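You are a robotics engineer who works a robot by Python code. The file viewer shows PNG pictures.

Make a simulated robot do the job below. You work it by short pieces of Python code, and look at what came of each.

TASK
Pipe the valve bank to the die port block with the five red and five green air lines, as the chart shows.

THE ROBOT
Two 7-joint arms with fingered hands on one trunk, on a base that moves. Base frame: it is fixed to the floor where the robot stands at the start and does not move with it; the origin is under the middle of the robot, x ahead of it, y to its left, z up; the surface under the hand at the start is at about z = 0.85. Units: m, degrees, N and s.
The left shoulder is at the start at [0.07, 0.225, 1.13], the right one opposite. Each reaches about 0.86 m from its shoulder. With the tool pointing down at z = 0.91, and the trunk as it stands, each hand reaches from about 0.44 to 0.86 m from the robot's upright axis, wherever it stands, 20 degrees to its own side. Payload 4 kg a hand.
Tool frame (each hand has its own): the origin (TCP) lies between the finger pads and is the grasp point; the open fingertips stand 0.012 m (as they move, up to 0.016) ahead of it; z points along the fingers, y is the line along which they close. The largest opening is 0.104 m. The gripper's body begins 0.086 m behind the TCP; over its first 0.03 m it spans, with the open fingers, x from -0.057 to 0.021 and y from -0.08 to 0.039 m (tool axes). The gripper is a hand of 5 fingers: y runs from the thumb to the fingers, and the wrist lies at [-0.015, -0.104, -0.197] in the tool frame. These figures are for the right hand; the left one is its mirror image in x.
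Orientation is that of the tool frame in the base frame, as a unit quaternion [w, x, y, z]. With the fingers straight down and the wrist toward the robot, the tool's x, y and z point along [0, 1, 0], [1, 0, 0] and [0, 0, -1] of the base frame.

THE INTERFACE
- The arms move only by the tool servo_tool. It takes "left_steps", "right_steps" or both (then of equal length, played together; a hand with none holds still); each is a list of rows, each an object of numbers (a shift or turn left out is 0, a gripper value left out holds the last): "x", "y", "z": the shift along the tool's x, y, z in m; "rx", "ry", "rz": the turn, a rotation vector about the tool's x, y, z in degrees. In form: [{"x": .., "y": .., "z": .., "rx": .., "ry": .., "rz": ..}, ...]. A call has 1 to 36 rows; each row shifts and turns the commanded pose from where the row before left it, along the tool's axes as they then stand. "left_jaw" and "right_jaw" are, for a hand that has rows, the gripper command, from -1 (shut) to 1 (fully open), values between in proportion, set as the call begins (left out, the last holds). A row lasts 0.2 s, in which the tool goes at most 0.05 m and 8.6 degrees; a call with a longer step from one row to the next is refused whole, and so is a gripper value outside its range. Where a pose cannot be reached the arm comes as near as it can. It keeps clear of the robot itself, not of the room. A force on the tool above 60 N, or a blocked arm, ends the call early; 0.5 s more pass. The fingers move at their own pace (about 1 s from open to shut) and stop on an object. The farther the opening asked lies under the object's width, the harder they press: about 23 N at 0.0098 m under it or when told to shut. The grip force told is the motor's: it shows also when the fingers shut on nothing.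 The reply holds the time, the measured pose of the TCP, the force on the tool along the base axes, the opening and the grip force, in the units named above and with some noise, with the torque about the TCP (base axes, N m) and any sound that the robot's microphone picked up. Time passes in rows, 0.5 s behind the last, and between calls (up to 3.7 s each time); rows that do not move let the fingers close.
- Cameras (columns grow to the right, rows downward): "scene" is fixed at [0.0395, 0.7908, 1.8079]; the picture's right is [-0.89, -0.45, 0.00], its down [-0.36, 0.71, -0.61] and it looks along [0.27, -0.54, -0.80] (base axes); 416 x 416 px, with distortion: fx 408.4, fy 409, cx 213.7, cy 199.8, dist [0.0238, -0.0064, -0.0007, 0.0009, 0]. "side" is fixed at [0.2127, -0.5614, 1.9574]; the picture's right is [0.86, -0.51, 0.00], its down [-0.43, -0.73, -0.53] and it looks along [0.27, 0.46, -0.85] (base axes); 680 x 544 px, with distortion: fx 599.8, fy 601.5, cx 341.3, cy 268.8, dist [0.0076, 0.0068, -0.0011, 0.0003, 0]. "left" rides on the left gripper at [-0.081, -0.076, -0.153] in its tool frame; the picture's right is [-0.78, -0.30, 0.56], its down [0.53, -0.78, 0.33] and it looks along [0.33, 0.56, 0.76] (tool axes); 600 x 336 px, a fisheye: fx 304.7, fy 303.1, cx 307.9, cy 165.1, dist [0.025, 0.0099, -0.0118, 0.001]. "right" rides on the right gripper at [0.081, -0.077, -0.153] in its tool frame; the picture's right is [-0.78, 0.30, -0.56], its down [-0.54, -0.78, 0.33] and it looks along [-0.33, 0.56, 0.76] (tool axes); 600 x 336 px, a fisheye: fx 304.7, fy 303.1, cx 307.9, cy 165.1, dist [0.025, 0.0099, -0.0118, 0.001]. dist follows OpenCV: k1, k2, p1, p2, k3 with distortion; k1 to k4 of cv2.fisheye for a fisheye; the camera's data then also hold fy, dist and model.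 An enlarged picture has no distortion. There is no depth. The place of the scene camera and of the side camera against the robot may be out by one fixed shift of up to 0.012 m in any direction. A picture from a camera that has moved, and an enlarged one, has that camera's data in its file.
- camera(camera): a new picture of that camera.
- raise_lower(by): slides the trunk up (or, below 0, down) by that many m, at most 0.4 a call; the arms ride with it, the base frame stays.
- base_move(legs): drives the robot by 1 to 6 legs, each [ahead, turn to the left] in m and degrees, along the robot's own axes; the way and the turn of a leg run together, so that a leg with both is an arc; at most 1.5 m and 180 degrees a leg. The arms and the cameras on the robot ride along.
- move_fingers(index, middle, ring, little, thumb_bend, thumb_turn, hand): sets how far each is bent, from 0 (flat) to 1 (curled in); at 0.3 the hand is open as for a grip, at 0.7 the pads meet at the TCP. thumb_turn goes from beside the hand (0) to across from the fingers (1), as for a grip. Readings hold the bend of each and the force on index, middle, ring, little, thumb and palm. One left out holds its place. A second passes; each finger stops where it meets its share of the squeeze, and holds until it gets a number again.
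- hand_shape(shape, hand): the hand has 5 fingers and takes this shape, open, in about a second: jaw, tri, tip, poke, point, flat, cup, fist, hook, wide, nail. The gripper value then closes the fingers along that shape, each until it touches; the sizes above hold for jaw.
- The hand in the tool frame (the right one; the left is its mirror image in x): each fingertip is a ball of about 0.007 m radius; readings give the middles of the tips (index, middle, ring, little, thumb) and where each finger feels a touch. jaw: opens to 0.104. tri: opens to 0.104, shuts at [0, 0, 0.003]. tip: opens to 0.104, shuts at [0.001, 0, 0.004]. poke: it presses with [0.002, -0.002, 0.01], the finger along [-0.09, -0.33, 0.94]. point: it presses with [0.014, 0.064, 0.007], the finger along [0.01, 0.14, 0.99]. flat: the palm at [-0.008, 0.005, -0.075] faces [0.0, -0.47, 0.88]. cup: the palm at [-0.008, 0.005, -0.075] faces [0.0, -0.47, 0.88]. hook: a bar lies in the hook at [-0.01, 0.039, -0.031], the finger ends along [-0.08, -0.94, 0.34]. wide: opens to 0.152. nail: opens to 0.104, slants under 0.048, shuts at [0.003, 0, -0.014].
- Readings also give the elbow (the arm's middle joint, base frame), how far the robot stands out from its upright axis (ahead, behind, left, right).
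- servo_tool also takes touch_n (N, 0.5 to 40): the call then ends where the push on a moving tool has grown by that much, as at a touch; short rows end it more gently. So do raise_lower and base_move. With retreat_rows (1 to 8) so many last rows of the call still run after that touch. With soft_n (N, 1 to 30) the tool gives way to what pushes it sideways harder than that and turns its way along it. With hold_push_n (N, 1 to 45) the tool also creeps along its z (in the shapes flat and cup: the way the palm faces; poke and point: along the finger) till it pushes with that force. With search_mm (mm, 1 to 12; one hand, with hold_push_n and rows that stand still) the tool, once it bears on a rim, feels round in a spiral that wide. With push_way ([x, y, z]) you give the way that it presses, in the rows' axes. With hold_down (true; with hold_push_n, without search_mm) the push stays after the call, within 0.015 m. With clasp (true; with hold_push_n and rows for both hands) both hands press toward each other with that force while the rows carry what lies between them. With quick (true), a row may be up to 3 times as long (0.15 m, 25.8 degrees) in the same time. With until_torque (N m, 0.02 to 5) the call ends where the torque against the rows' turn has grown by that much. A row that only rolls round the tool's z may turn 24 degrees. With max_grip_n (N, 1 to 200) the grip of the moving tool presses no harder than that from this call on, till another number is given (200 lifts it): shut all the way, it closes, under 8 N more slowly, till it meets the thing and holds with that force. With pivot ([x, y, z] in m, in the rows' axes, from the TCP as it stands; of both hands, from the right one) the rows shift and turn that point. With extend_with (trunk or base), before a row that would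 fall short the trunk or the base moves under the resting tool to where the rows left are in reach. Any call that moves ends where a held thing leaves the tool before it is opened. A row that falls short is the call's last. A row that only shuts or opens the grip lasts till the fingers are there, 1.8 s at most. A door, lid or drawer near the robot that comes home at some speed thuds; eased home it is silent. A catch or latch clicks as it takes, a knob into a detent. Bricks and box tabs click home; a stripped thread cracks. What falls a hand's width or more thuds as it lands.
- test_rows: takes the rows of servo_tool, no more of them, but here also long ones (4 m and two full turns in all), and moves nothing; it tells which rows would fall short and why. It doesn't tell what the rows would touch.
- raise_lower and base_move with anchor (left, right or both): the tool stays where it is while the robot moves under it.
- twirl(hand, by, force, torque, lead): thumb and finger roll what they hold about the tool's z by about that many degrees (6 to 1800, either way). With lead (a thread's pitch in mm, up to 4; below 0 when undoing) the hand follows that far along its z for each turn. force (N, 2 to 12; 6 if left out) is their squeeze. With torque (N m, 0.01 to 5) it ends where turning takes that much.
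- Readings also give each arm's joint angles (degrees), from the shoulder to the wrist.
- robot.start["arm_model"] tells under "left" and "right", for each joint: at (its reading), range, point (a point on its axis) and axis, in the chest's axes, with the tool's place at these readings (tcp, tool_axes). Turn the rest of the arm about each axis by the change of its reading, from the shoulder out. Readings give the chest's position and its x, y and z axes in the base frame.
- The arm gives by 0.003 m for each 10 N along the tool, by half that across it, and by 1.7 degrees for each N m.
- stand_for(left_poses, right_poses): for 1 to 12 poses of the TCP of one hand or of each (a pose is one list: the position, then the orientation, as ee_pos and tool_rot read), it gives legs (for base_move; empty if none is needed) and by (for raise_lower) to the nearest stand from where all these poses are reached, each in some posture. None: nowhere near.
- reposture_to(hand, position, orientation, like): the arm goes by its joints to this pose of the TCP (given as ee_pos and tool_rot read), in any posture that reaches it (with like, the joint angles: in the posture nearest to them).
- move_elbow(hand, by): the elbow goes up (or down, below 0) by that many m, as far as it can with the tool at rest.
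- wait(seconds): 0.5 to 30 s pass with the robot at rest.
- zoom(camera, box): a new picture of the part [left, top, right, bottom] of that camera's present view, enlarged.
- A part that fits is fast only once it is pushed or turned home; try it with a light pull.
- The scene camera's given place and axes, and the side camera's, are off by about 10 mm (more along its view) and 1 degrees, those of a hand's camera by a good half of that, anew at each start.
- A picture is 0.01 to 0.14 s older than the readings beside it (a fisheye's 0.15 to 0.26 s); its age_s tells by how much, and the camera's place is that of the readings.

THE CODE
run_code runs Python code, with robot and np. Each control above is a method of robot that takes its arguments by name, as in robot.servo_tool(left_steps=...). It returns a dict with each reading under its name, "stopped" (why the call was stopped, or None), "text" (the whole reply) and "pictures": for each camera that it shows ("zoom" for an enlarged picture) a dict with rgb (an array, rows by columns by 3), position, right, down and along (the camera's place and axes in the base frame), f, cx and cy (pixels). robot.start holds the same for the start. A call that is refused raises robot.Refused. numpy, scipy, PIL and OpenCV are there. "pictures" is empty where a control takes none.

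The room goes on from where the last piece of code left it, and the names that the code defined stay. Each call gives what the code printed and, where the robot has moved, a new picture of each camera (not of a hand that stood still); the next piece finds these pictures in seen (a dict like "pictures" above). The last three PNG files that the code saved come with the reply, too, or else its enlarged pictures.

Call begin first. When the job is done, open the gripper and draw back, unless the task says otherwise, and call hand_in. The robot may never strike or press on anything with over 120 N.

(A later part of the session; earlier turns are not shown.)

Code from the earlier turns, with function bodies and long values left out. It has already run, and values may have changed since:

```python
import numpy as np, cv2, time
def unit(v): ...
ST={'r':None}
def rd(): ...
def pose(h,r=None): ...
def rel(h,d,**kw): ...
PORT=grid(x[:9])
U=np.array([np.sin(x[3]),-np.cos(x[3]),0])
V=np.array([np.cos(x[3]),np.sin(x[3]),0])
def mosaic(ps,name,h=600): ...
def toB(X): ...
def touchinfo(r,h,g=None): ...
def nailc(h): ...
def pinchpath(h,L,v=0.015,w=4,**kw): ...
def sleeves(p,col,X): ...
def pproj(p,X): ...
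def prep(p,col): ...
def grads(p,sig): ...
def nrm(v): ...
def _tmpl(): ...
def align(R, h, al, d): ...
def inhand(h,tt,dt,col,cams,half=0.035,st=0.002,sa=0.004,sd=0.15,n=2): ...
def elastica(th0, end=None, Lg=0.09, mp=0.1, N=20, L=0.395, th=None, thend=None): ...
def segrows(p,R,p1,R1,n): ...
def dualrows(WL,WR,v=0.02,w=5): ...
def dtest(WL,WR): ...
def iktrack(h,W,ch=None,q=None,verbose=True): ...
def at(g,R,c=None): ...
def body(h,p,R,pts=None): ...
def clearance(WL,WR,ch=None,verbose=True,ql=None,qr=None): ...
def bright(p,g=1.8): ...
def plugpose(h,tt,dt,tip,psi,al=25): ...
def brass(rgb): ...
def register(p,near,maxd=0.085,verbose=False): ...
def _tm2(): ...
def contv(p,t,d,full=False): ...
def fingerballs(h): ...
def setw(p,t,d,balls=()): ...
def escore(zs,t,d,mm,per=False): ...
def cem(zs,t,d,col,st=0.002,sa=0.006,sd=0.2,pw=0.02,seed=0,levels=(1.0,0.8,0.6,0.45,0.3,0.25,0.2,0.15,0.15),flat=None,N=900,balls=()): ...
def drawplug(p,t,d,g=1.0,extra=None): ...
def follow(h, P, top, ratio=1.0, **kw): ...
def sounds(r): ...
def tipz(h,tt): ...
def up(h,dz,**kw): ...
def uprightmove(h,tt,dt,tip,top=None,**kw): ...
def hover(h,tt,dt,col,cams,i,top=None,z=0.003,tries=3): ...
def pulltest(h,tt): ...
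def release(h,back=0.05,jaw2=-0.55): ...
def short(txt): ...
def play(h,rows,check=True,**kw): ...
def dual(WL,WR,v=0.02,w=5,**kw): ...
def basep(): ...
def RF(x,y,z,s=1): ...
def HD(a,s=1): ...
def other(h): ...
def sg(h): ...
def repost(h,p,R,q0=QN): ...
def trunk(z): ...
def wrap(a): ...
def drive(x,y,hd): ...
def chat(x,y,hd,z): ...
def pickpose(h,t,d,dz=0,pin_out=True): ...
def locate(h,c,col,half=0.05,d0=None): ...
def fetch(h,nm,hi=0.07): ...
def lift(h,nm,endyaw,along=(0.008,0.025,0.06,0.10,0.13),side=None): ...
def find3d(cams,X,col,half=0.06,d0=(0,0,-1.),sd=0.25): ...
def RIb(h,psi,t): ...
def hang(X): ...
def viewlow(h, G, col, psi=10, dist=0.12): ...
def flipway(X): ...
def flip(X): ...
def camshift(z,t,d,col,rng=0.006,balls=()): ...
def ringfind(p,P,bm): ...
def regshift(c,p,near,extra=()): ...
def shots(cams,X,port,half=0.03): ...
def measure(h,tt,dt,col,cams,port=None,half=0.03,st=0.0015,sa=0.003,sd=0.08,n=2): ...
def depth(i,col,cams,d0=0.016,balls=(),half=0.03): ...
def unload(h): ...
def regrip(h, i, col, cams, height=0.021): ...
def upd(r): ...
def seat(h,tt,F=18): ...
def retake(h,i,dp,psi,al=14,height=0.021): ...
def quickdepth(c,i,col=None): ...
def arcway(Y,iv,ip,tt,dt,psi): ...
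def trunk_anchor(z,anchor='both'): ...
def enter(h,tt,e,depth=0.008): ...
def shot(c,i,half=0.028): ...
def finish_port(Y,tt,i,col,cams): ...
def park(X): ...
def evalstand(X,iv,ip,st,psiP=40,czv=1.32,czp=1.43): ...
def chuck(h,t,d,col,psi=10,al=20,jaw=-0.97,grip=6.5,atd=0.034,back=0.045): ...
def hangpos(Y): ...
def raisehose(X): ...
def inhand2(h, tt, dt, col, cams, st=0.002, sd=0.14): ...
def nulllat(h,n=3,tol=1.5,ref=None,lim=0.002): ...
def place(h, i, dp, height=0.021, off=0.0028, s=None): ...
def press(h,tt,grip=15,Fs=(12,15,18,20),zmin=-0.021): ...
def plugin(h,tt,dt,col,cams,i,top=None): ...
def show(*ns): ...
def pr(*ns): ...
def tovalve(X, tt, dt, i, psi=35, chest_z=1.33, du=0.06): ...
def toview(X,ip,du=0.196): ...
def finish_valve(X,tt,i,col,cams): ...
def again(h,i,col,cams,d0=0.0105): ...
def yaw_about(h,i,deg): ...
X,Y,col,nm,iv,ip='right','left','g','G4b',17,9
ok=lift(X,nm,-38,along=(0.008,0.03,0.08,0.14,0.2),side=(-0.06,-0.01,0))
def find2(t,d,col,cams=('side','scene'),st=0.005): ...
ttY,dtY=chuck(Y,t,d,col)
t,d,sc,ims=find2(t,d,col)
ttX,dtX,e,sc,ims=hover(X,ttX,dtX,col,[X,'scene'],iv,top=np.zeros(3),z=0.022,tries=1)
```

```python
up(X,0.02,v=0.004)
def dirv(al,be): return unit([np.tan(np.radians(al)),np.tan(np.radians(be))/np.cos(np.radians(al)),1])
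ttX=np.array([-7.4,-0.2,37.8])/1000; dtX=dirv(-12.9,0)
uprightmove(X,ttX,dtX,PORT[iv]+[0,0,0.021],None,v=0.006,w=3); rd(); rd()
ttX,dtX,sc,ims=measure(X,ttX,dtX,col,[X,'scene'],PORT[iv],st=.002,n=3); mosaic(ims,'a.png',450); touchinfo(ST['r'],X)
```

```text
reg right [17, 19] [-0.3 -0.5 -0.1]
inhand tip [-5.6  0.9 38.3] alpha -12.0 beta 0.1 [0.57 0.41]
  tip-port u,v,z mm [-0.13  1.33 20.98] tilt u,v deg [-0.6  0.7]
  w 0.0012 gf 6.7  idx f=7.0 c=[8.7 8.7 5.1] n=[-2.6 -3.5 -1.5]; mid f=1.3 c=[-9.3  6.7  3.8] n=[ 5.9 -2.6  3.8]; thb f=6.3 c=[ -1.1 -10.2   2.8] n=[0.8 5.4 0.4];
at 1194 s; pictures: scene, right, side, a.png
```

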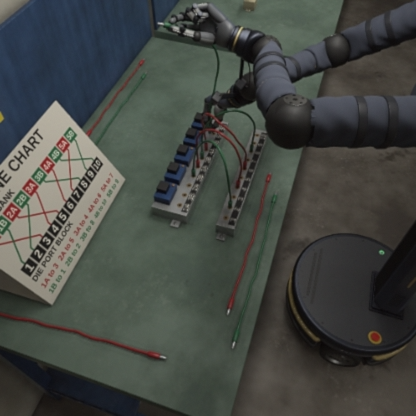

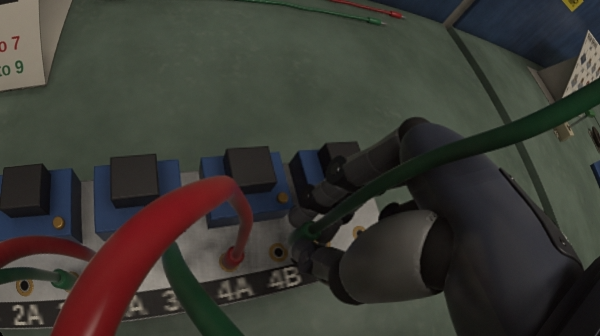

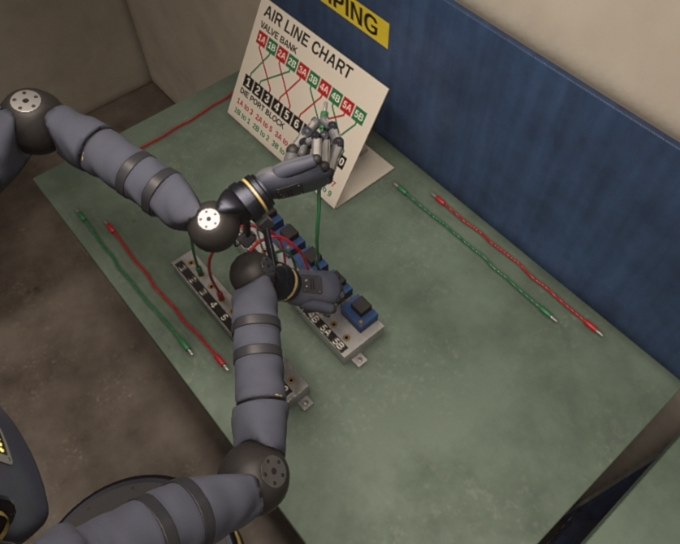

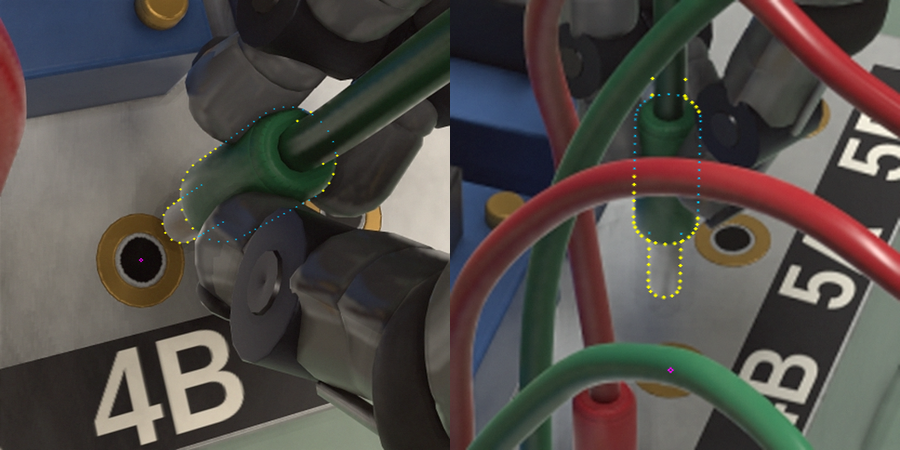

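```python
open('lib31.py','w').write('''
def dirv(al,be): return unit([np.tan(np.radians(al)),np.tan(np.radians(be))/np.cos(np.radians(al)),1])
def hover(h,tt,dt,col,cams,i,top=None,z=0.003,tries=3):
    tight=dict(st=0.001,sa=0.001,sd=0.015) if z<0.01 else {}
    for k in range(tries):
        uprightmove(h,tt,dt,PORT[i]+[0,0,z],top if k==0 else None,v=0.006,w=3); rd(); rd()
        tt,dt,sc,ims=measure(h,tt,dt,col,cams,PORT[i],**tight)
        p,R=pose(h); e=p+R@tt-PORT[i]; tl=np.degrees(np.arccos(-(R@dt)[2]))
        if np.hypot(*e[:2])<(0.0011 if z<0.01 else 0.003) and tl<2.5: break
    return tt,dt,e,sc,ims
def putin(h,tt,e,col,cams,i,top=None):
    assert np.hypot(*e[:2])<0.0016 and e[2]>0,'not aligned'
    if top is not None: rel(other(h),[0,0,-0.012])
    ok=enter(h,tt,e); A=[shot(cams[-1],i)]; mosaic(A,'b.png',330)
    assert ok,'not entered'
    p,R=pose(h); r=upd(robot.servo_tool(**{h+'_steps':[{}]*7},hold_push_n=6.5,push_way=(R.T@[0,0,-1.]).tolist())); z=tipz(h,tt); print('first push tip z %.1f'%(z*1000),r[h+'_ft_force'])
    unload(h); r=upd(robot.servo_tool(**{h+'_steps':[{}]*4,h+'_jaw':-0.76})); touchinfo(r,h); up(h,0.005,rest=1); rd()
    dp,ims=depth(i,col,cams,d0=0.0095,balls=fingerballs(h)); A+=ims; mosaic(A,'b.png',300)
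    assert 0.005<dp<0.0175,'depth?'
    tt=place(h,i,float(np.clip(dp,0.008,0.012)),height=0.022,off=0.0025); ok=press(h,tt,grip=16); mosaic(A+[shot(cams[-1],i)],'b.png',300); print('torque',ST['r'][h+'_torque'])
    return ok,tt
def plugin(h,tt,dt,col,cams,i,top=None):
    tt,dt,e,sc,ims=hover(h,tt,dt,col,cams,i,top=top); mosaic(ims,'a.png',380)
    return putin(h,tt,e,col,cams,i,top)
'''); exec(open('lib31.py').read())
ttX,dtX,e,sc,ims=hover(X,ttX,dtX,col,[X,'scene'],iv); mosaic(ims+[shot(X,iv,0.016)],'a.png',400)
```

```text
reg right [17, 19] [ 0.4 -0.7  0.3]
inhand tip [-5.9 -1.3 38.8] alpha -12.0 beta -0.0 [0.59 0.33]
  tip-port u,v,z mm [-0.16 -0.45  3.51] tilt u,v deg [ 0.2 -0.1]
at 1196 s; pictures: scene, right, side, a.png
```

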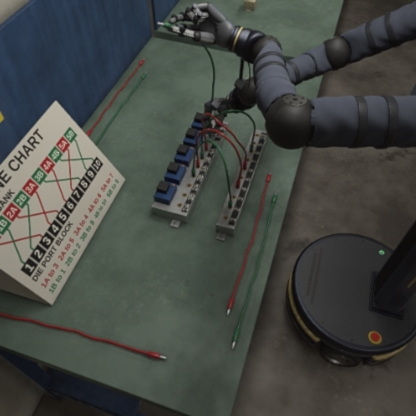

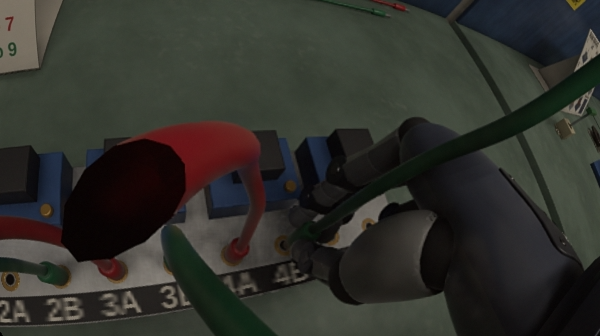

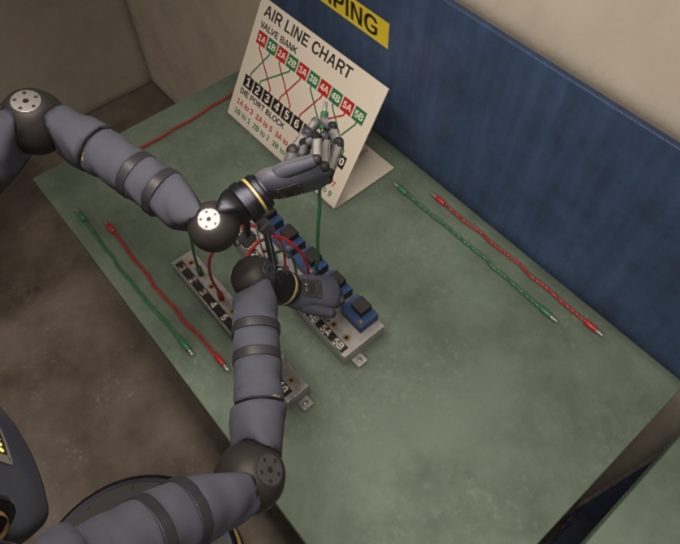

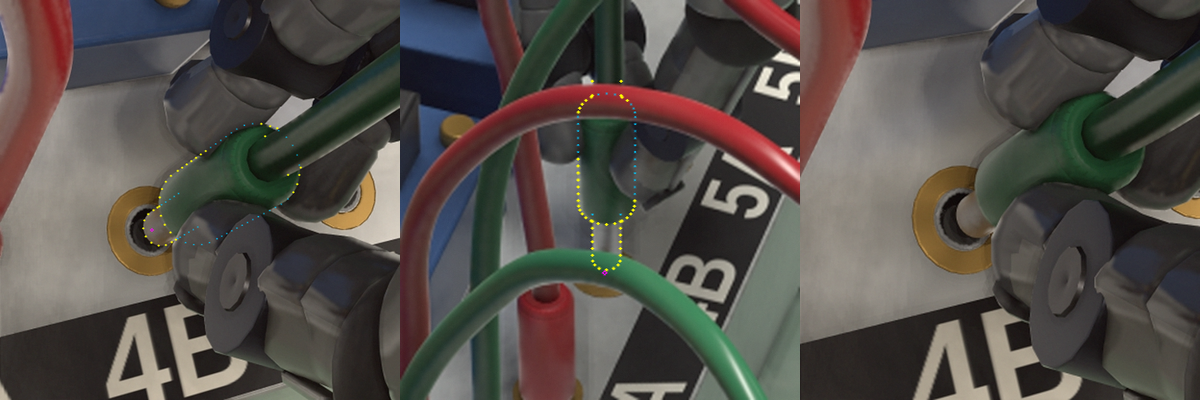

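```python
ok,ttX=putin(X,ttX,e,col,[X,'scene'],iv); print(ok)
```

```text
STOP: stopped in row 9 (right hand): the force on the tool changed by as much as was asked; the commanded pose now l
enter: tip z 0.1 [-0.6, 0.4, 1.6]
  w 0.0013 gf 6.6  idx f=7.4 c=[8.7 8.7 5.1] n=[-3.  -3.8 -1.1]; mid f=3.5 c=[-8.   6.9  3.2] n=[ 3.4 -3.   4.1]; thb f=6.6 c=[ -1.2 -11.2   3.2] n=[1.9 5.6 0.2];
Traceback (most recent call last):
  File "code123", line 1, in <module>
    ok,ttX=putin(X,ttX,e,col,[X,'scene'],iv); print(ok)
           ~~~~~^^^^^^^^^^^^^^^^^^^^^^^^^^^^
AssertionError: not entered
at 1199 s; pictures: scene, right, side, b.png
```

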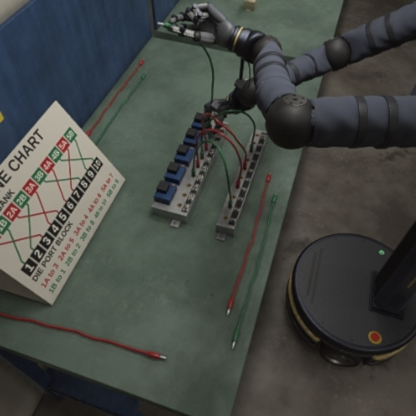

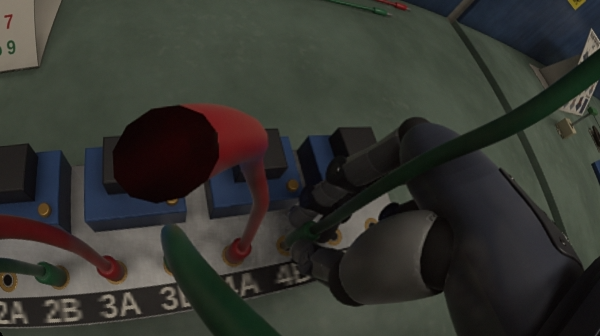

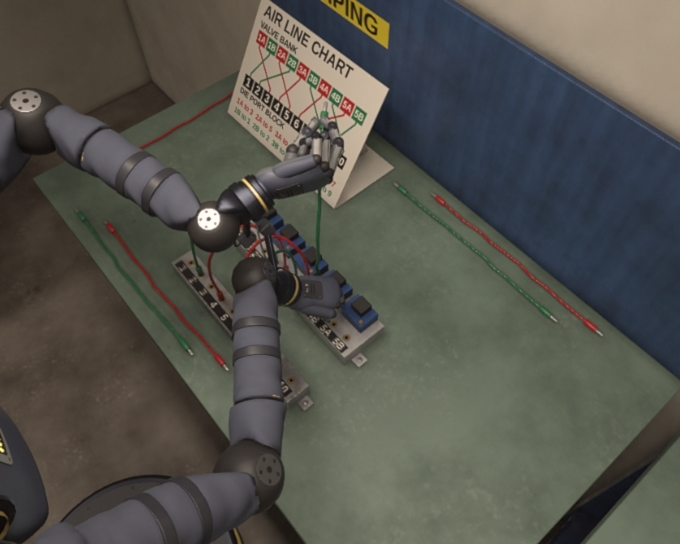

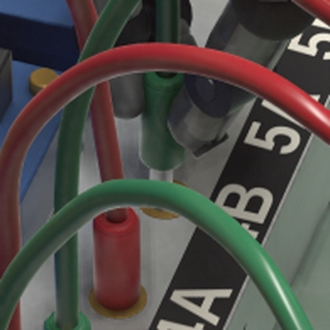

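```python
rd()
t2,d2,sc,ims=measure(X,ttX,dtX,col,[X,'scene'],PORT[iv],st=0.001,sa=0.001,sd=0.015); mosaic(ims+[shot(X,iv,0.012)],'a.png',420); show(ST['r'],X); print(ST['r'][X+'_mean force'])
```

```text
reg right [18, 17] [ 0.3 -0.3  0.5]
inhand tip [-5.5 -1.  39.1] alpha -10.8 beta 0.4 [0.5  0.27]
  tip-port u,v,z mm [-1.74  0.34 -0.11] tilt u,v deg [-0.7  1.1]
None pos [0.4734, -0.0462, 0.9295] q [-0.055, 0.845, 0.525, 0.089] F [-0.6, -0.6, 1.5] w 0.0013 gf 6.4 J [51.4, 3.0, -65.5, 67.9, 8.9, -83.1, 96.9] elb [0.2077, -0.325, 1.1216]
[-0.35, -0.26, 1.16]
at 1200 s; pictures: scene, side, a.png
```

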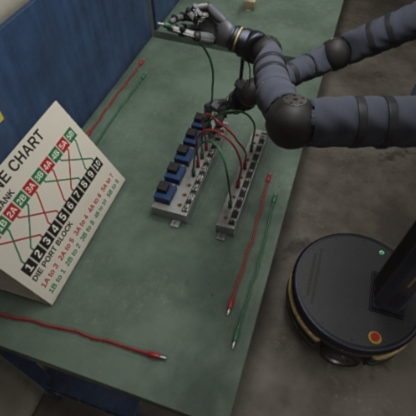

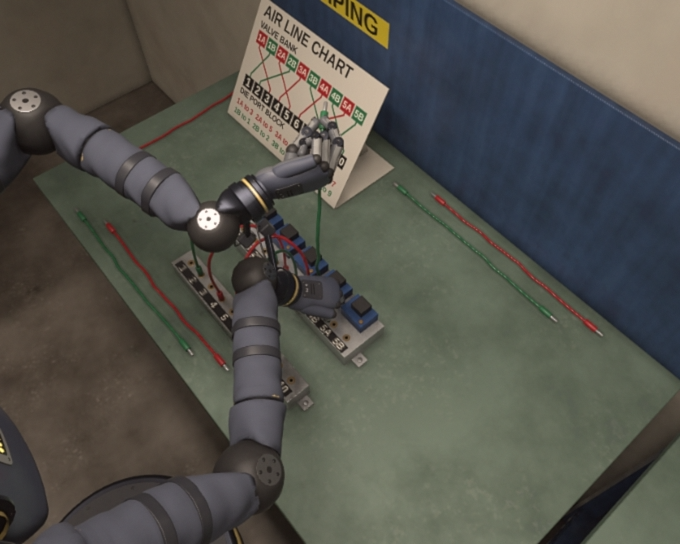

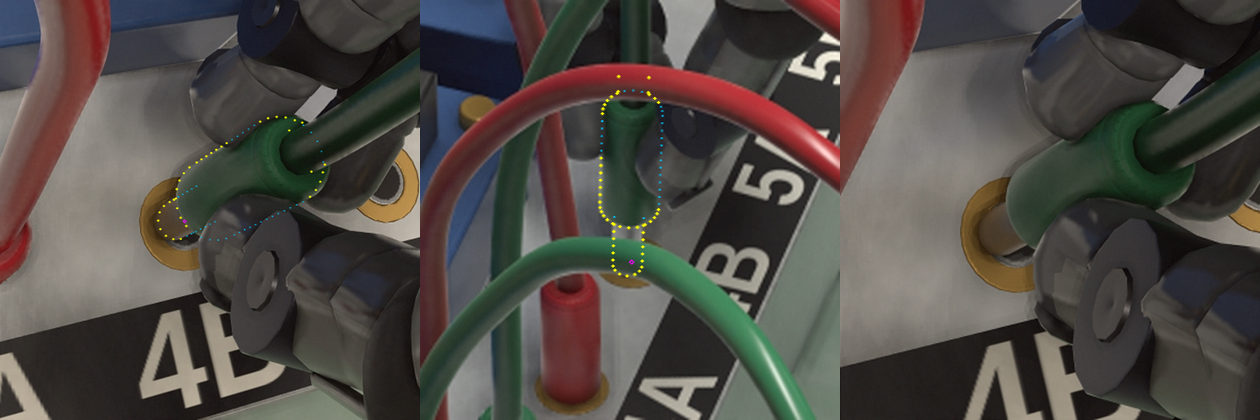

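```python
ttX,dtX=t2,d2
up(X,0.0025); rd()
ttX,dtX,e,sc,ims=hover(X,ttX,dtX,col,[X,'scene'],iv,z=0.002); mosaic(ims+[shot(X,iv,0.012)],'a.png',400)
ok,ttX=putin(X,ttX,e,col,[X,'scene'],iv); print(ok)
```

```text
reg right [17, 19] [-1.1  0.2  0.1]
inhand tip [-4.2  0.2 37.9] alpha -10.3 beta 0.1 [0.55 0.32]
  tip-port u,v,z mm [ 0.9  -0.74  3.36] tilt u,v deg [-0.4 -0.1]
  reg right [17, 19] [-0.7  0.2 -0.2]
inhand tip [-4.3 -0.5 37.9] alpha -10.1 beta -0.2 [0.59 0.28]
  tip-port u,v,z mm [-0.86  0.26  3.1 ] tilt u,v deg [-0.4 -0.1]
STOP: stopped in row 7 (right hand): the force on the tool changed by as much as was asked; the commanded pose now l
enter: tip z 0.1 [-0.5, -0.3, -0.3]
  w 0.0 gf 6.0  idx f=5.2 c=[8.7 8.7 5.1] n=[-3.6 -4.3 -1.1]; mid f=3.0 c=[-9.4  7.   4.2] n=[ 4.3 -3.1  3.9]; thb f=5.7 c=[ -1.1 -10.1   2.2] n=[0.7 5.  0.4];
Traceback (most recent call last):
  File "code125", line 4, in <module>
    ok,ttX=putin(X,ttX,e,col,[X,'scene'],iv); print(ok)
           ~~~~~^^^^^^^^^^^^^^^^^^^^^^^^^^^^
AssertionError: not entered
at 1218 s; pictures: scene, side, a.png, b.png
```

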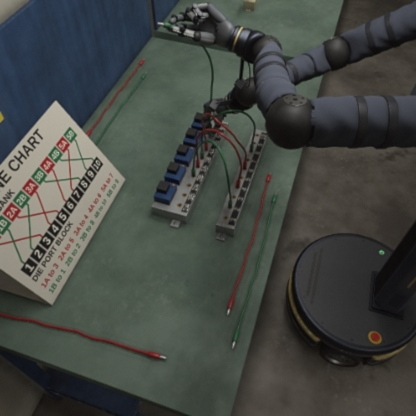

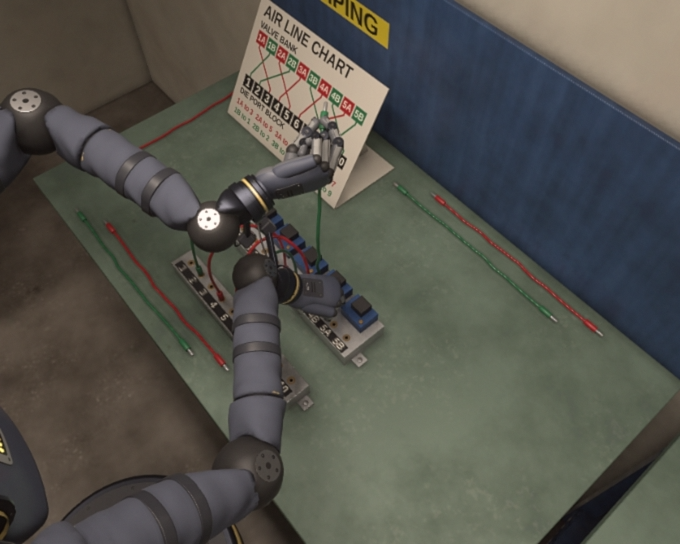

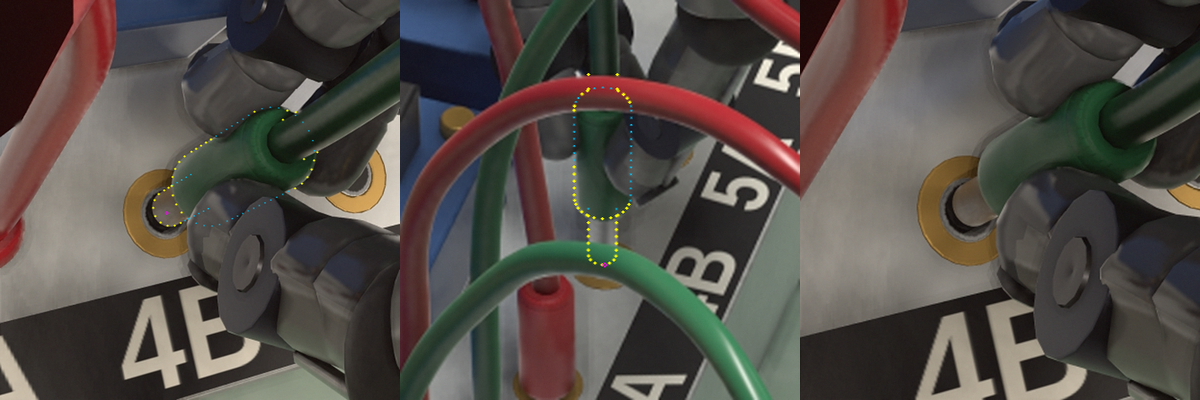

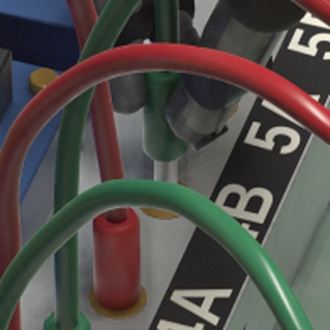

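```python
rd()
t2,d2,sc,ims=measure(X,ttX,dtX,col,[X,'scene'],PORT[iv],st=0.001,sa=0.001,sd=0.015); mosaic(ims+[shot(X,iv,0.012)],'a.png',420); show(ST['r'],X); print(ST['r'][X+'_mean force'])
```

```text
reg right [17, 19] [-0.1 -1.1  0.6]
inhand tip [-4.7 -1.7 38. ] alpha -9.6 beta -0.1 [0.46 0.22]
  tip-port u,v,z mm [-1.05 -0.33 -0.08] tilt u,v deg [-0.7  0.3]
None pos [0.4738, -0.0468, 0.9284] q [-0.048, 0.845, 0.526, 0.076] F [-0.4, -0.1, 0.6] w 0.0 gf 6.6 J [51.9, 2.3, -65.3, 66.6, 9.2, -84.0, 95.7] elb [0.2137, -0.3201, 1.1249]
[0.09, -0.17, 1.5]
at 1218 s; pictures: scene, side, a.png
```

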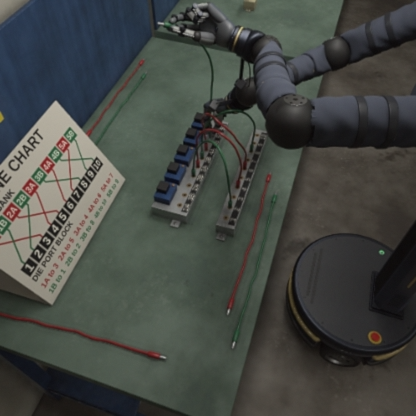

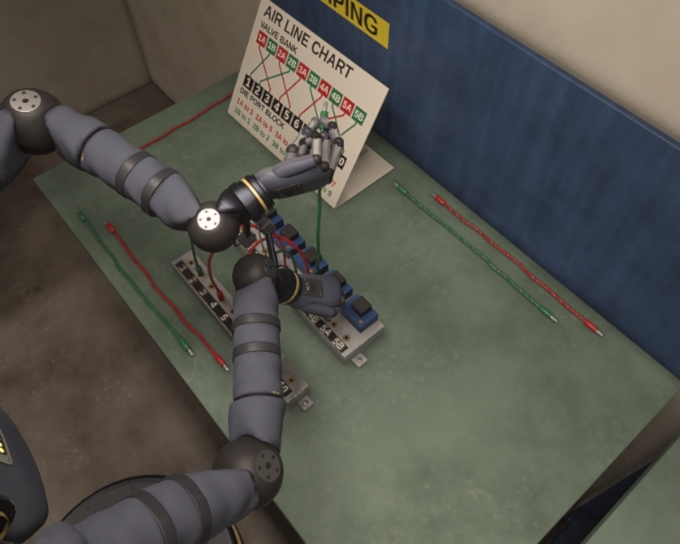

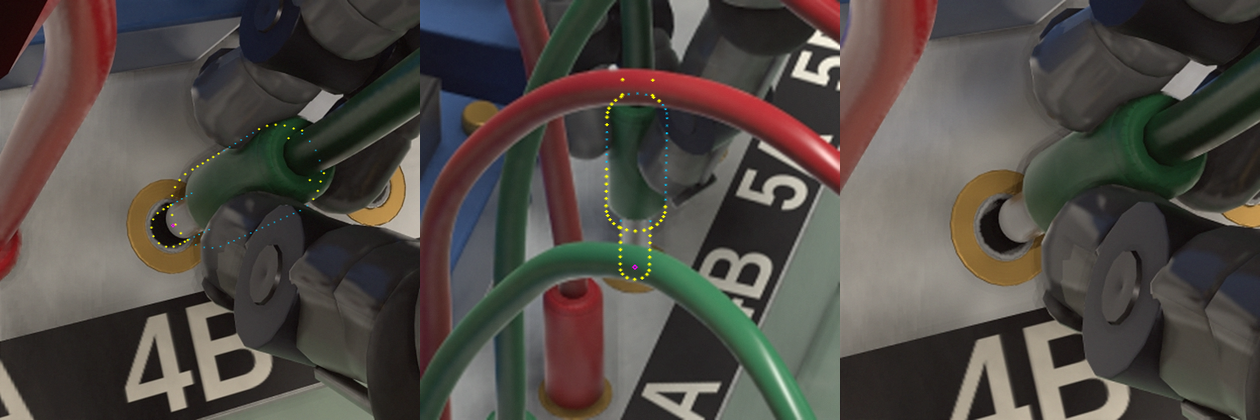

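```python
def slidein(h,d,F=2.2,n=8,rest=3):
    p,R=pose(h); s=R.T@np.array(d)/n; rows=[dict(x=float(s[0]),y=float(s[1]),z=float(s[2]))]*n+[{}]*rest
    r=upd(robot.servo_tool(**{h+'_steps':rows},hold_push_n=F,push_way=(R.T@[0,0,-1.]).tolist())); print('moved',np.round((toB(pose(h)[0])-toB(p))*1000,1),r[h+'_ft_force'],r['stopped']); return r
slidein(X,-0.0016*U-0.0003*V); print(tipz(X,ttX)); touchinfo(ST['r'],X); rd()
mosaic([shot(X,iv,0.014),shot('scene',iv)],'a.png',400)
```

```text
moved [-0.8 -0.3 -4.5] [0.0, 0.4, 2.1] None
-0.004401202190681408
  w 0.0018 gf 6.3  idx f=4.8 c=[9.9 7.6 4.5] n=[-4.1 -2.4 -0.4]; mid f=1.8 c=[-9.4  7.   4.2] n=[ 5.3 -3.   1.6]; thb f=6.0 c=[ 0.2 -9.8  3. ] n=[0.8 5.  0.2];
at 1222 s; pictures: scene, right, side, a.png
```

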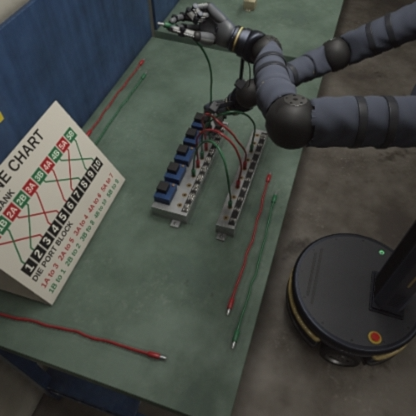

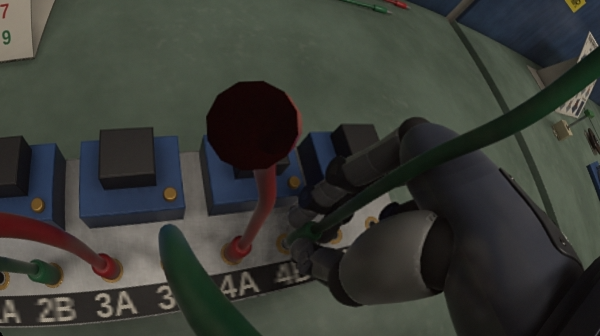

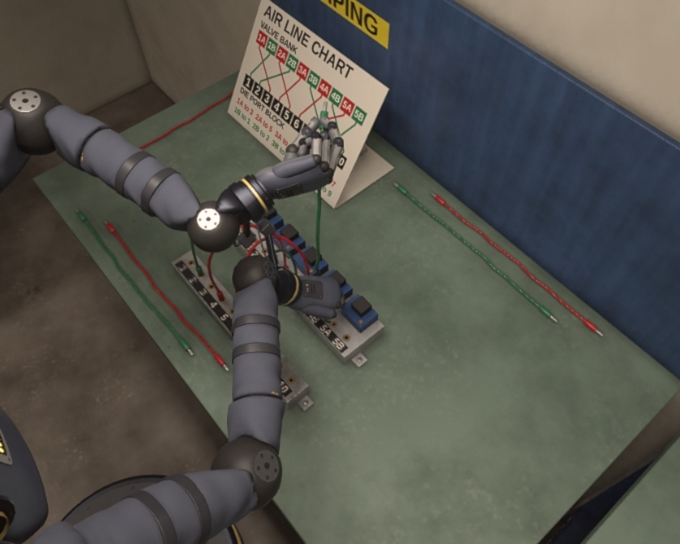

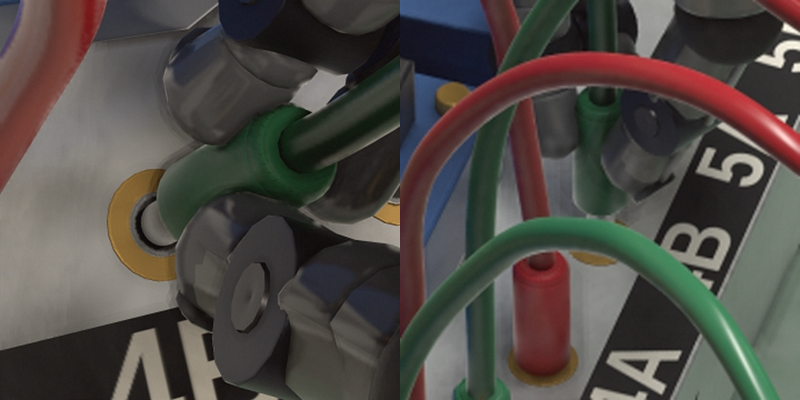

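```python
open('lib32.py','w').write('''
def slidein(h,d,F=2.2,n=8,rest=3):
    p,R=pose(h); s=R.T@np.array(d)/n; rows=[dict(x=float(s[0]),y=float(s[1]),z=float(s[2]))]*n+[{}]*rest
    r=upd(robot.servo_tool(**{h+'_steps':rows},hold_push_n=F,push_way=(R.T@[0,0,-1.]).tolist())); print('moved',np.round((toB(pose(h)[0])-toB(p))*1000,1),r[h+'_ft_force'],r['stopped']); return r
def pushhome(h,tt,col,cams,i,n=7):
    p,R=pose(h); r=upd(robot.servo_tool(**{h+'_steps':[{}]*n},hold_push_n=6.5,push_way=(R.T@[0,0,-1.]).tolist())); z=tipz(h,tt); print('first push tip z %.1f'%(z*1000),r[h+'_ft_force'])
    assert z<-0.008,'not deep enough'
    unload(h); r=upd(robot.servo_tool(**{h+'_steps':[{}]*4,h+'_jaw':-0.76})); touchinfo(r,h); up(h,0.005,rest=1); rd()
    dp,A=depth(i,col,cams,d0=0.0095,balls=fingerballs(h)); mosaic(A,'b.png',300)
    assert 0.005<dp<0.0175,'depth?'
    tt=place(h,i,float(np.clip(dp,0.009,0.012)),height=0.022,off=0.0025); ok=press(h,tt,grip=16); mosaic(A+[shot(cams[-1],i)],'b.png',300); print('torque',ST['r'][h+'_torque'])
    return ok,tt
def putin(h,tt,e,col,cams,i,top=None):
    assert np.hypot(*e[:2])<0.0016 and e[2]>0,'not aligned'
    if top is not None: rel(other(h),[0,0,-0.012])
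    ok=enter(h,tt,e)
    if not ok: rd(); mosaic([shot(c,i,0.016) for c in cams],'b.png',380)
    assert ok,'not entered'
    return pushhome(h,tt,col,cams,i)
'''); exec(open('lib32.py').read())
ok,ttX=pushhome(X,ttX,col,[X,'scene'],iv,n=9); print(ok)
```

```text
first push tip z -9.4 [-0.4, -0.2, 5.3]
  w 0.012 gf 0.0 
  reg right [17, 18, 19] [ 0.6 -0.7  0.7]
port 17 tip-port mm [ 3.18 -0.11 -8.47] tilt [5.5 0.9] [0.58 0.32]
place err [-0.3 -1.6 -0.3]
  w 0.0025 gf 15.0  idx f=3.4 c=[8.1 5.9 3.1] n=[-4.2 -1.4 -1.6]; mid f=7.7 c=[-9.2  9.2  4.2] n=[ 3.9 -3.2  0.9]; thb f=11.2 c=[-0.6 -8.5  3.2] n=[-0.5  4.1  0.3];
 push 12 lat [-1.3  0.4] tip z -12.6 [-1.8, 0.2, 9.5] None [] [4.4, 14.2, 0.0, 0.0, 16.8, 0.0]
 push 15 lat [-1.3  0.1] tip z -14.0 [-2.3, 0.1, 14.5] None [] [6.1, 16.4, 0.0, 0.1, 17.5, 0.0]
 push 18 lat [-1.5 -0.2] tip z -20.5 [-1.0, 0.9, 13.3] None ['heard: snap'] [7.4, 17.7, 0.1, 0.0, 17.1, 0.0]
 seat tip z -23.4 -> -25.1 [-10.1, 1.8, 17.4] [17.7, 23.4, 0.0, 0.0, 15.7, 0.0]
snap [(1241.2, 'heard: snap')]
torque [0.0, -0.02, -0.01]
True
at 1243 s; pictures: scene, right, left, side, b.png
```

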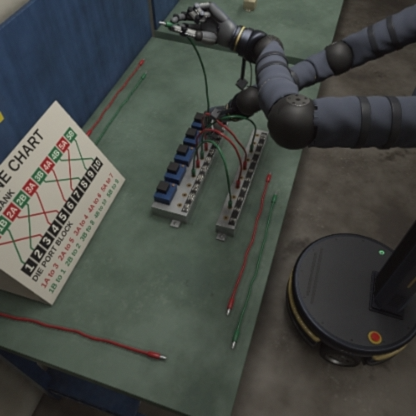

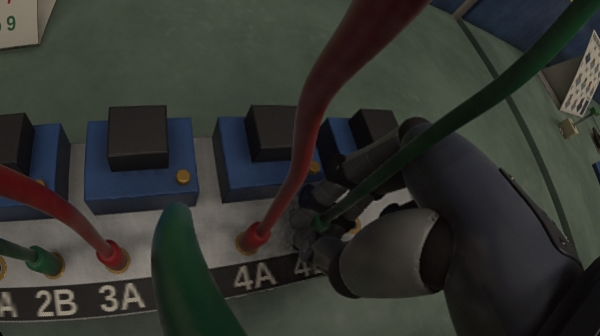

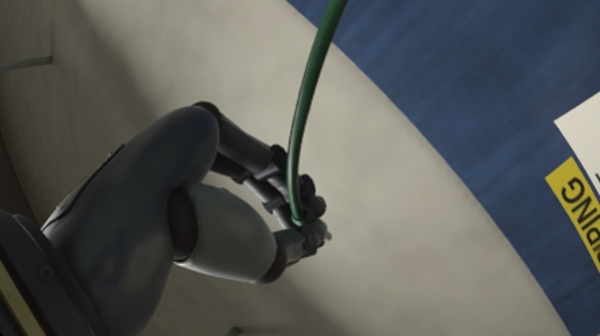

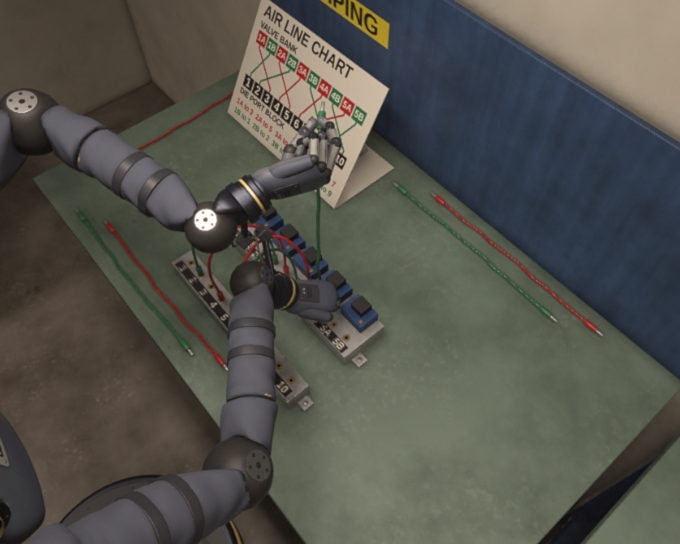

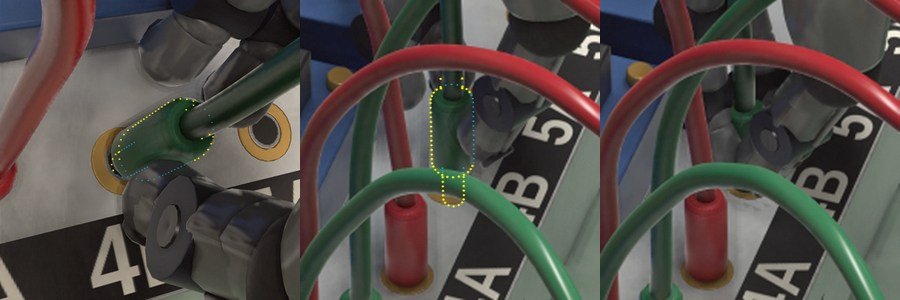

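```python
r=ST['r']; touchinfo(r,X); p,R=pose(X); print([np.round((toB(p+R@np.array(f))-toB(PORT[iv]))*1000,1) for f in r[X+'_fingertips']])
unload(X); r=upd(robot.servo_tool(**{X+'_steps':[{}]*4,X+'_jaw':-0.88})); touchinfo(r,X); print(r[X+'_ft_force']); rd()
p,R=pose(X); print([np.round((toB(p+R@np.array(f))-toB(PORT[iv]))*1000,1) for f in r[X+'_fingertips']])
mosaic([shot(X,iv,0.025),shot('scene',iv)],'a.png',400)
```

```text
w 0.0015 gf 16.0  idx f=17.7 c=[9.9 5.4 3.4] n=[-4.   2.2 -4.4]; mid f=23.4 c=[-10.3  -2.   -2.9] n=[ 5.   7.8 -1.6]; thb f=15.7 c=[ 2.  -2.6 -0.1] n=[-1.2  3.6  1.6];
[array([-10.5,   6. ,  15.1]), array([  2.3, -12.2,  17.4]), array([ 21.4, -30.2,  76.7]), array([ 32. , -38.3,  79.4]), array([-8.4, -5.4, 17. ])]
  w 0.0078 gf 0.1  idx f=0.9 c=[ 7.7 11.   3.6] n=[-3.3 -4.4  0.1]; mid f=1.2 c=[-8.4 13.   5.1] n=[ 3.3 -3.9  1. ];
[1.0, -0.8, -0.7]
[array([-3.7, 12.7, 15. ]), array([10.1,  5.2, 10.7]), array([ 20.2, -26.7,  68. ]), array([ 29.7, -34.4,  71.9]), array([-9.9, -9.4, 14.3])]
at 1250 s; pictures: scene, right, left, side, a.png
```

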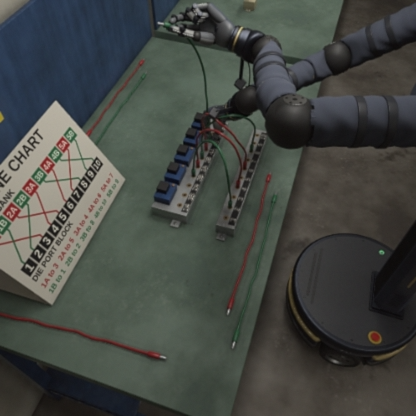

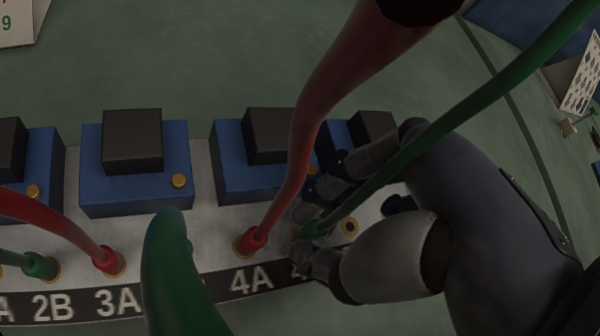

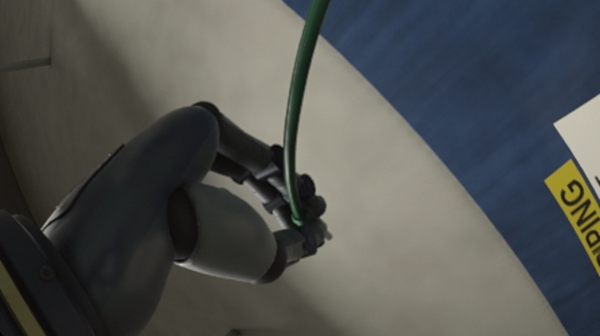

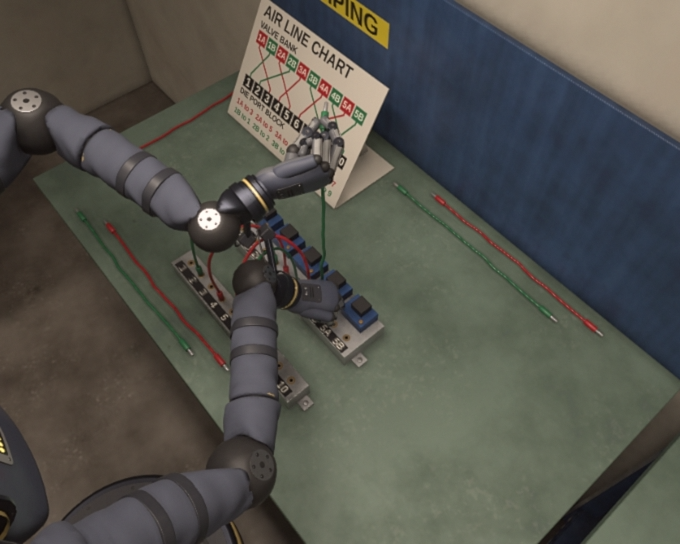

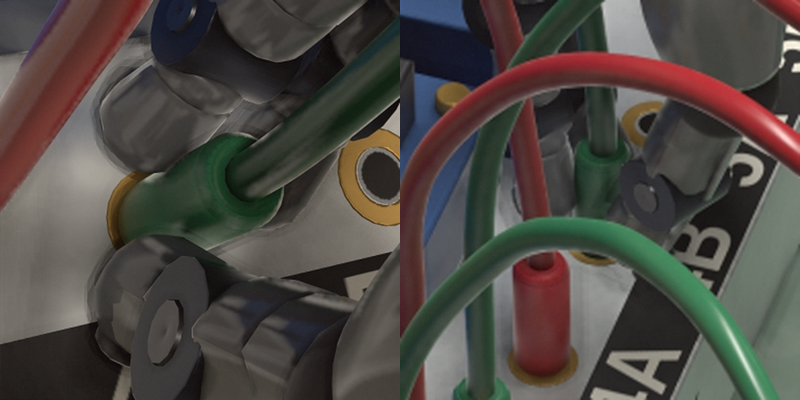

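```python
up(X,0.009,v=0.002); r=upd(robot.servo_tool(**{X+'_steps':[{}]*3,X+'_jaw':-0.8})); touchinfo(r,X); rd()
dp,A=depth(iv,col,[X,'scene'],d0=0.0155,balls=fingerballs(X)); mosaic(A,'b.png',300)
ttX=place(X,iv,0.016,height=0.022,off=0.003)
r=upd(robot.servo_tool(**{X+'_steps':[{}]*6,X+'_jaw':-1},max_grip_n=14)); touchinfo(r,X)
seat(X,ttX,F=14); touchinfo(ST['r'],X)
```

```text
w 0.0106 gf 0.1 
  reg right [18] [ 0.3 -0.6  0.5]
port 17 tip-port mm [  1.45  -0.   -17.1 ] tilt [ 3.  -0.7] [0.49 0.18]
place err [-0.4 -0.1 -0.6]
  w 0.0039 gf 13.6  idx f=3.7 c=[8.9 3.7 2.4] n=[-6.6 -1.9 -2.3]; mid f=9.8 c=[-9.5  9.4  3.9] n=[ 2.8 -3.8  1. ]; thb f=12.4 c=[-0.2 -8.8  2.9] n=[-1.   3.7  0.1];
 seat 14 tip z -17.4 -> -20.0 [-2.9, -1.6, 13.7] [] [1.9, 14.7, 0.0, 0.0, 14.8, 0.1]
  w 0.0042 gf 14.5  idx f=1.9 c=[7.8 2.5 2. ] n=[-4.7 -0.6 -1. ]; mid f=14.7 c=[-9.5  9.4  3.9] n=[ 2.2 -3.1  0. ]; thb f=14.8 c=[-0.3 -9.3  3.1] n=[-1.6  3.9 -1.2];
at 1260 s; pictures: scene, right, left, side, b.png
```

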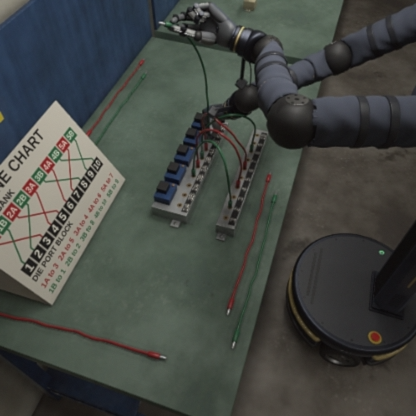

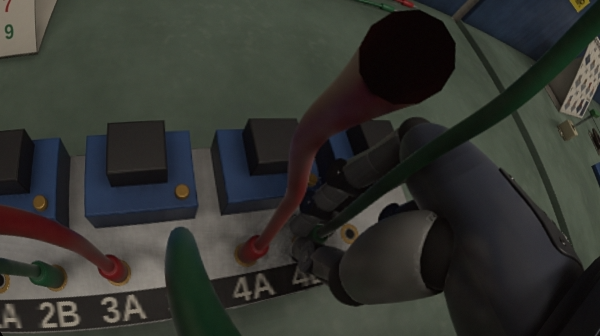

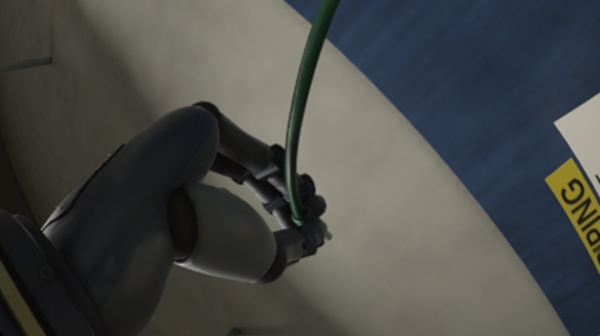

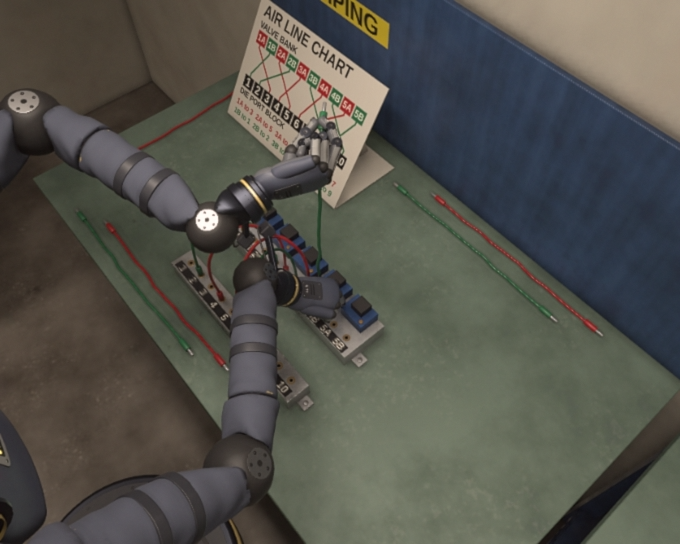

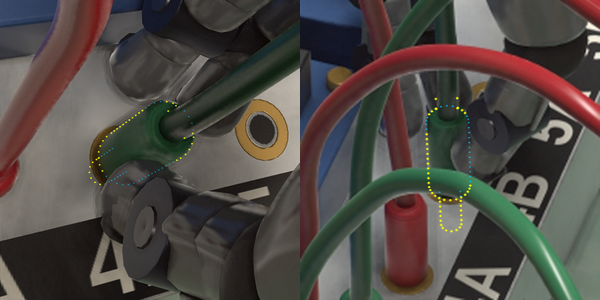

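```python
dp=finish_valve(X,ttX,iv,col,[X,'scene'])
r=toview(X,ip,0.196); show(r,X)
trunk_anchor(1.43); rd()
ttY,dtY,sc,ims=measure(Y,ttY,dtY,col,[Y,'side','scene'],None,st=0.0025,sd=0.2,n=3); mosaic(ims,'b.png',300); touchinfo(ST['r'],Y)
W=arcway(Y,iv,ip,ttY,dtY,40); iktrack(Y,W); print([np.round(toB(w[0]),3) for w in W],toB(pose(Y)[0]))
```

```text
pull: Fz -5.0 tip z -17.2 []
  w 0.0087 gf 0.1 
  w 0.0242 gf 0.1 
  w 0.0242 gf 0.1 
  reg right [18, 19] [-0.7 -0.1 -0.1]
port 17 tip-port mm [ -0.    -0.   -16.17] tilt [-0.  -0.4] [0.62 0.36]
None pos [0.384, -0.3353, 0.9493] q [-0.186, 0.743, 0.598, 0.236] F [-0.6, 0.1, -0.4] w 0.0242 gf 0.0 J [12.8, 65.8, -41.5, 114.7, 22.8, -35.6, 94.3] elb [0.0478, -0.6532, 1.1813]
trunk None 1.4311
inhand tip [ 6.4 -2.3 37.3] alpha 10.2 beta -6.8 [0.25 0.75 0.66]
  w 0.0007 gf 8.3  idx f=6.9 c=[-9.3  5.9  4.2] n=[ 2.1 -0.9 -0.2]; mid f=7.8 c=[9.3 4.  3.6] n=[-4.4 -0.8  0.7]; thb f=7.3 c=[-1.6 -9.   2.4] n=[0.6 4.7 0.4];
   l [ 79  20 -95  98   0 -77  13] e 0.00 elb [0.17 0.22 1.37] wr [ 0.3  -0.06  1.33]
   l [ 71  27 -82 107  22 -87  28] e 0.00 elb [0.14 0.25 1.34] wr [ 0.27 -0.03  1.35]
   l [ 55  20 -71 112  23 -98  61] e 0.00 elb [0.12 0.21 1.26] wr [ 0.23 -0.07  1.33]
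   l [  37    7  -75  102   -1 -102  100] e 0.00 elb [0.07 0.13 1.17] wr [ 0.18 -0.16  1.23]
   l [  33   -3  -79   80  -12 -101  115] e 0.00 elb [0.06 0.07 1.16] wr [ 0.19 -0.21  1.14]
   l [ 36  -5 -77  71 -10 -94 114] e 0.00 elb [0.08 0.06 1.17] wr [ 0.23 -0.21  1.13]
[array([0.219, 0.168, 1.266]), array([0.178, 0.09 , 1.193]), array([ 0.255, -0.009,  1.133]), array([ 0.331, -0.059,  1.033]), array([ 0.343, -0.042,  0.965]), array([ 0.343, -0.002,  0.953])] [0.2003 0.2057 1.2951]
at 1280 s; pictures: scene, right, side, a.png, b.png
```

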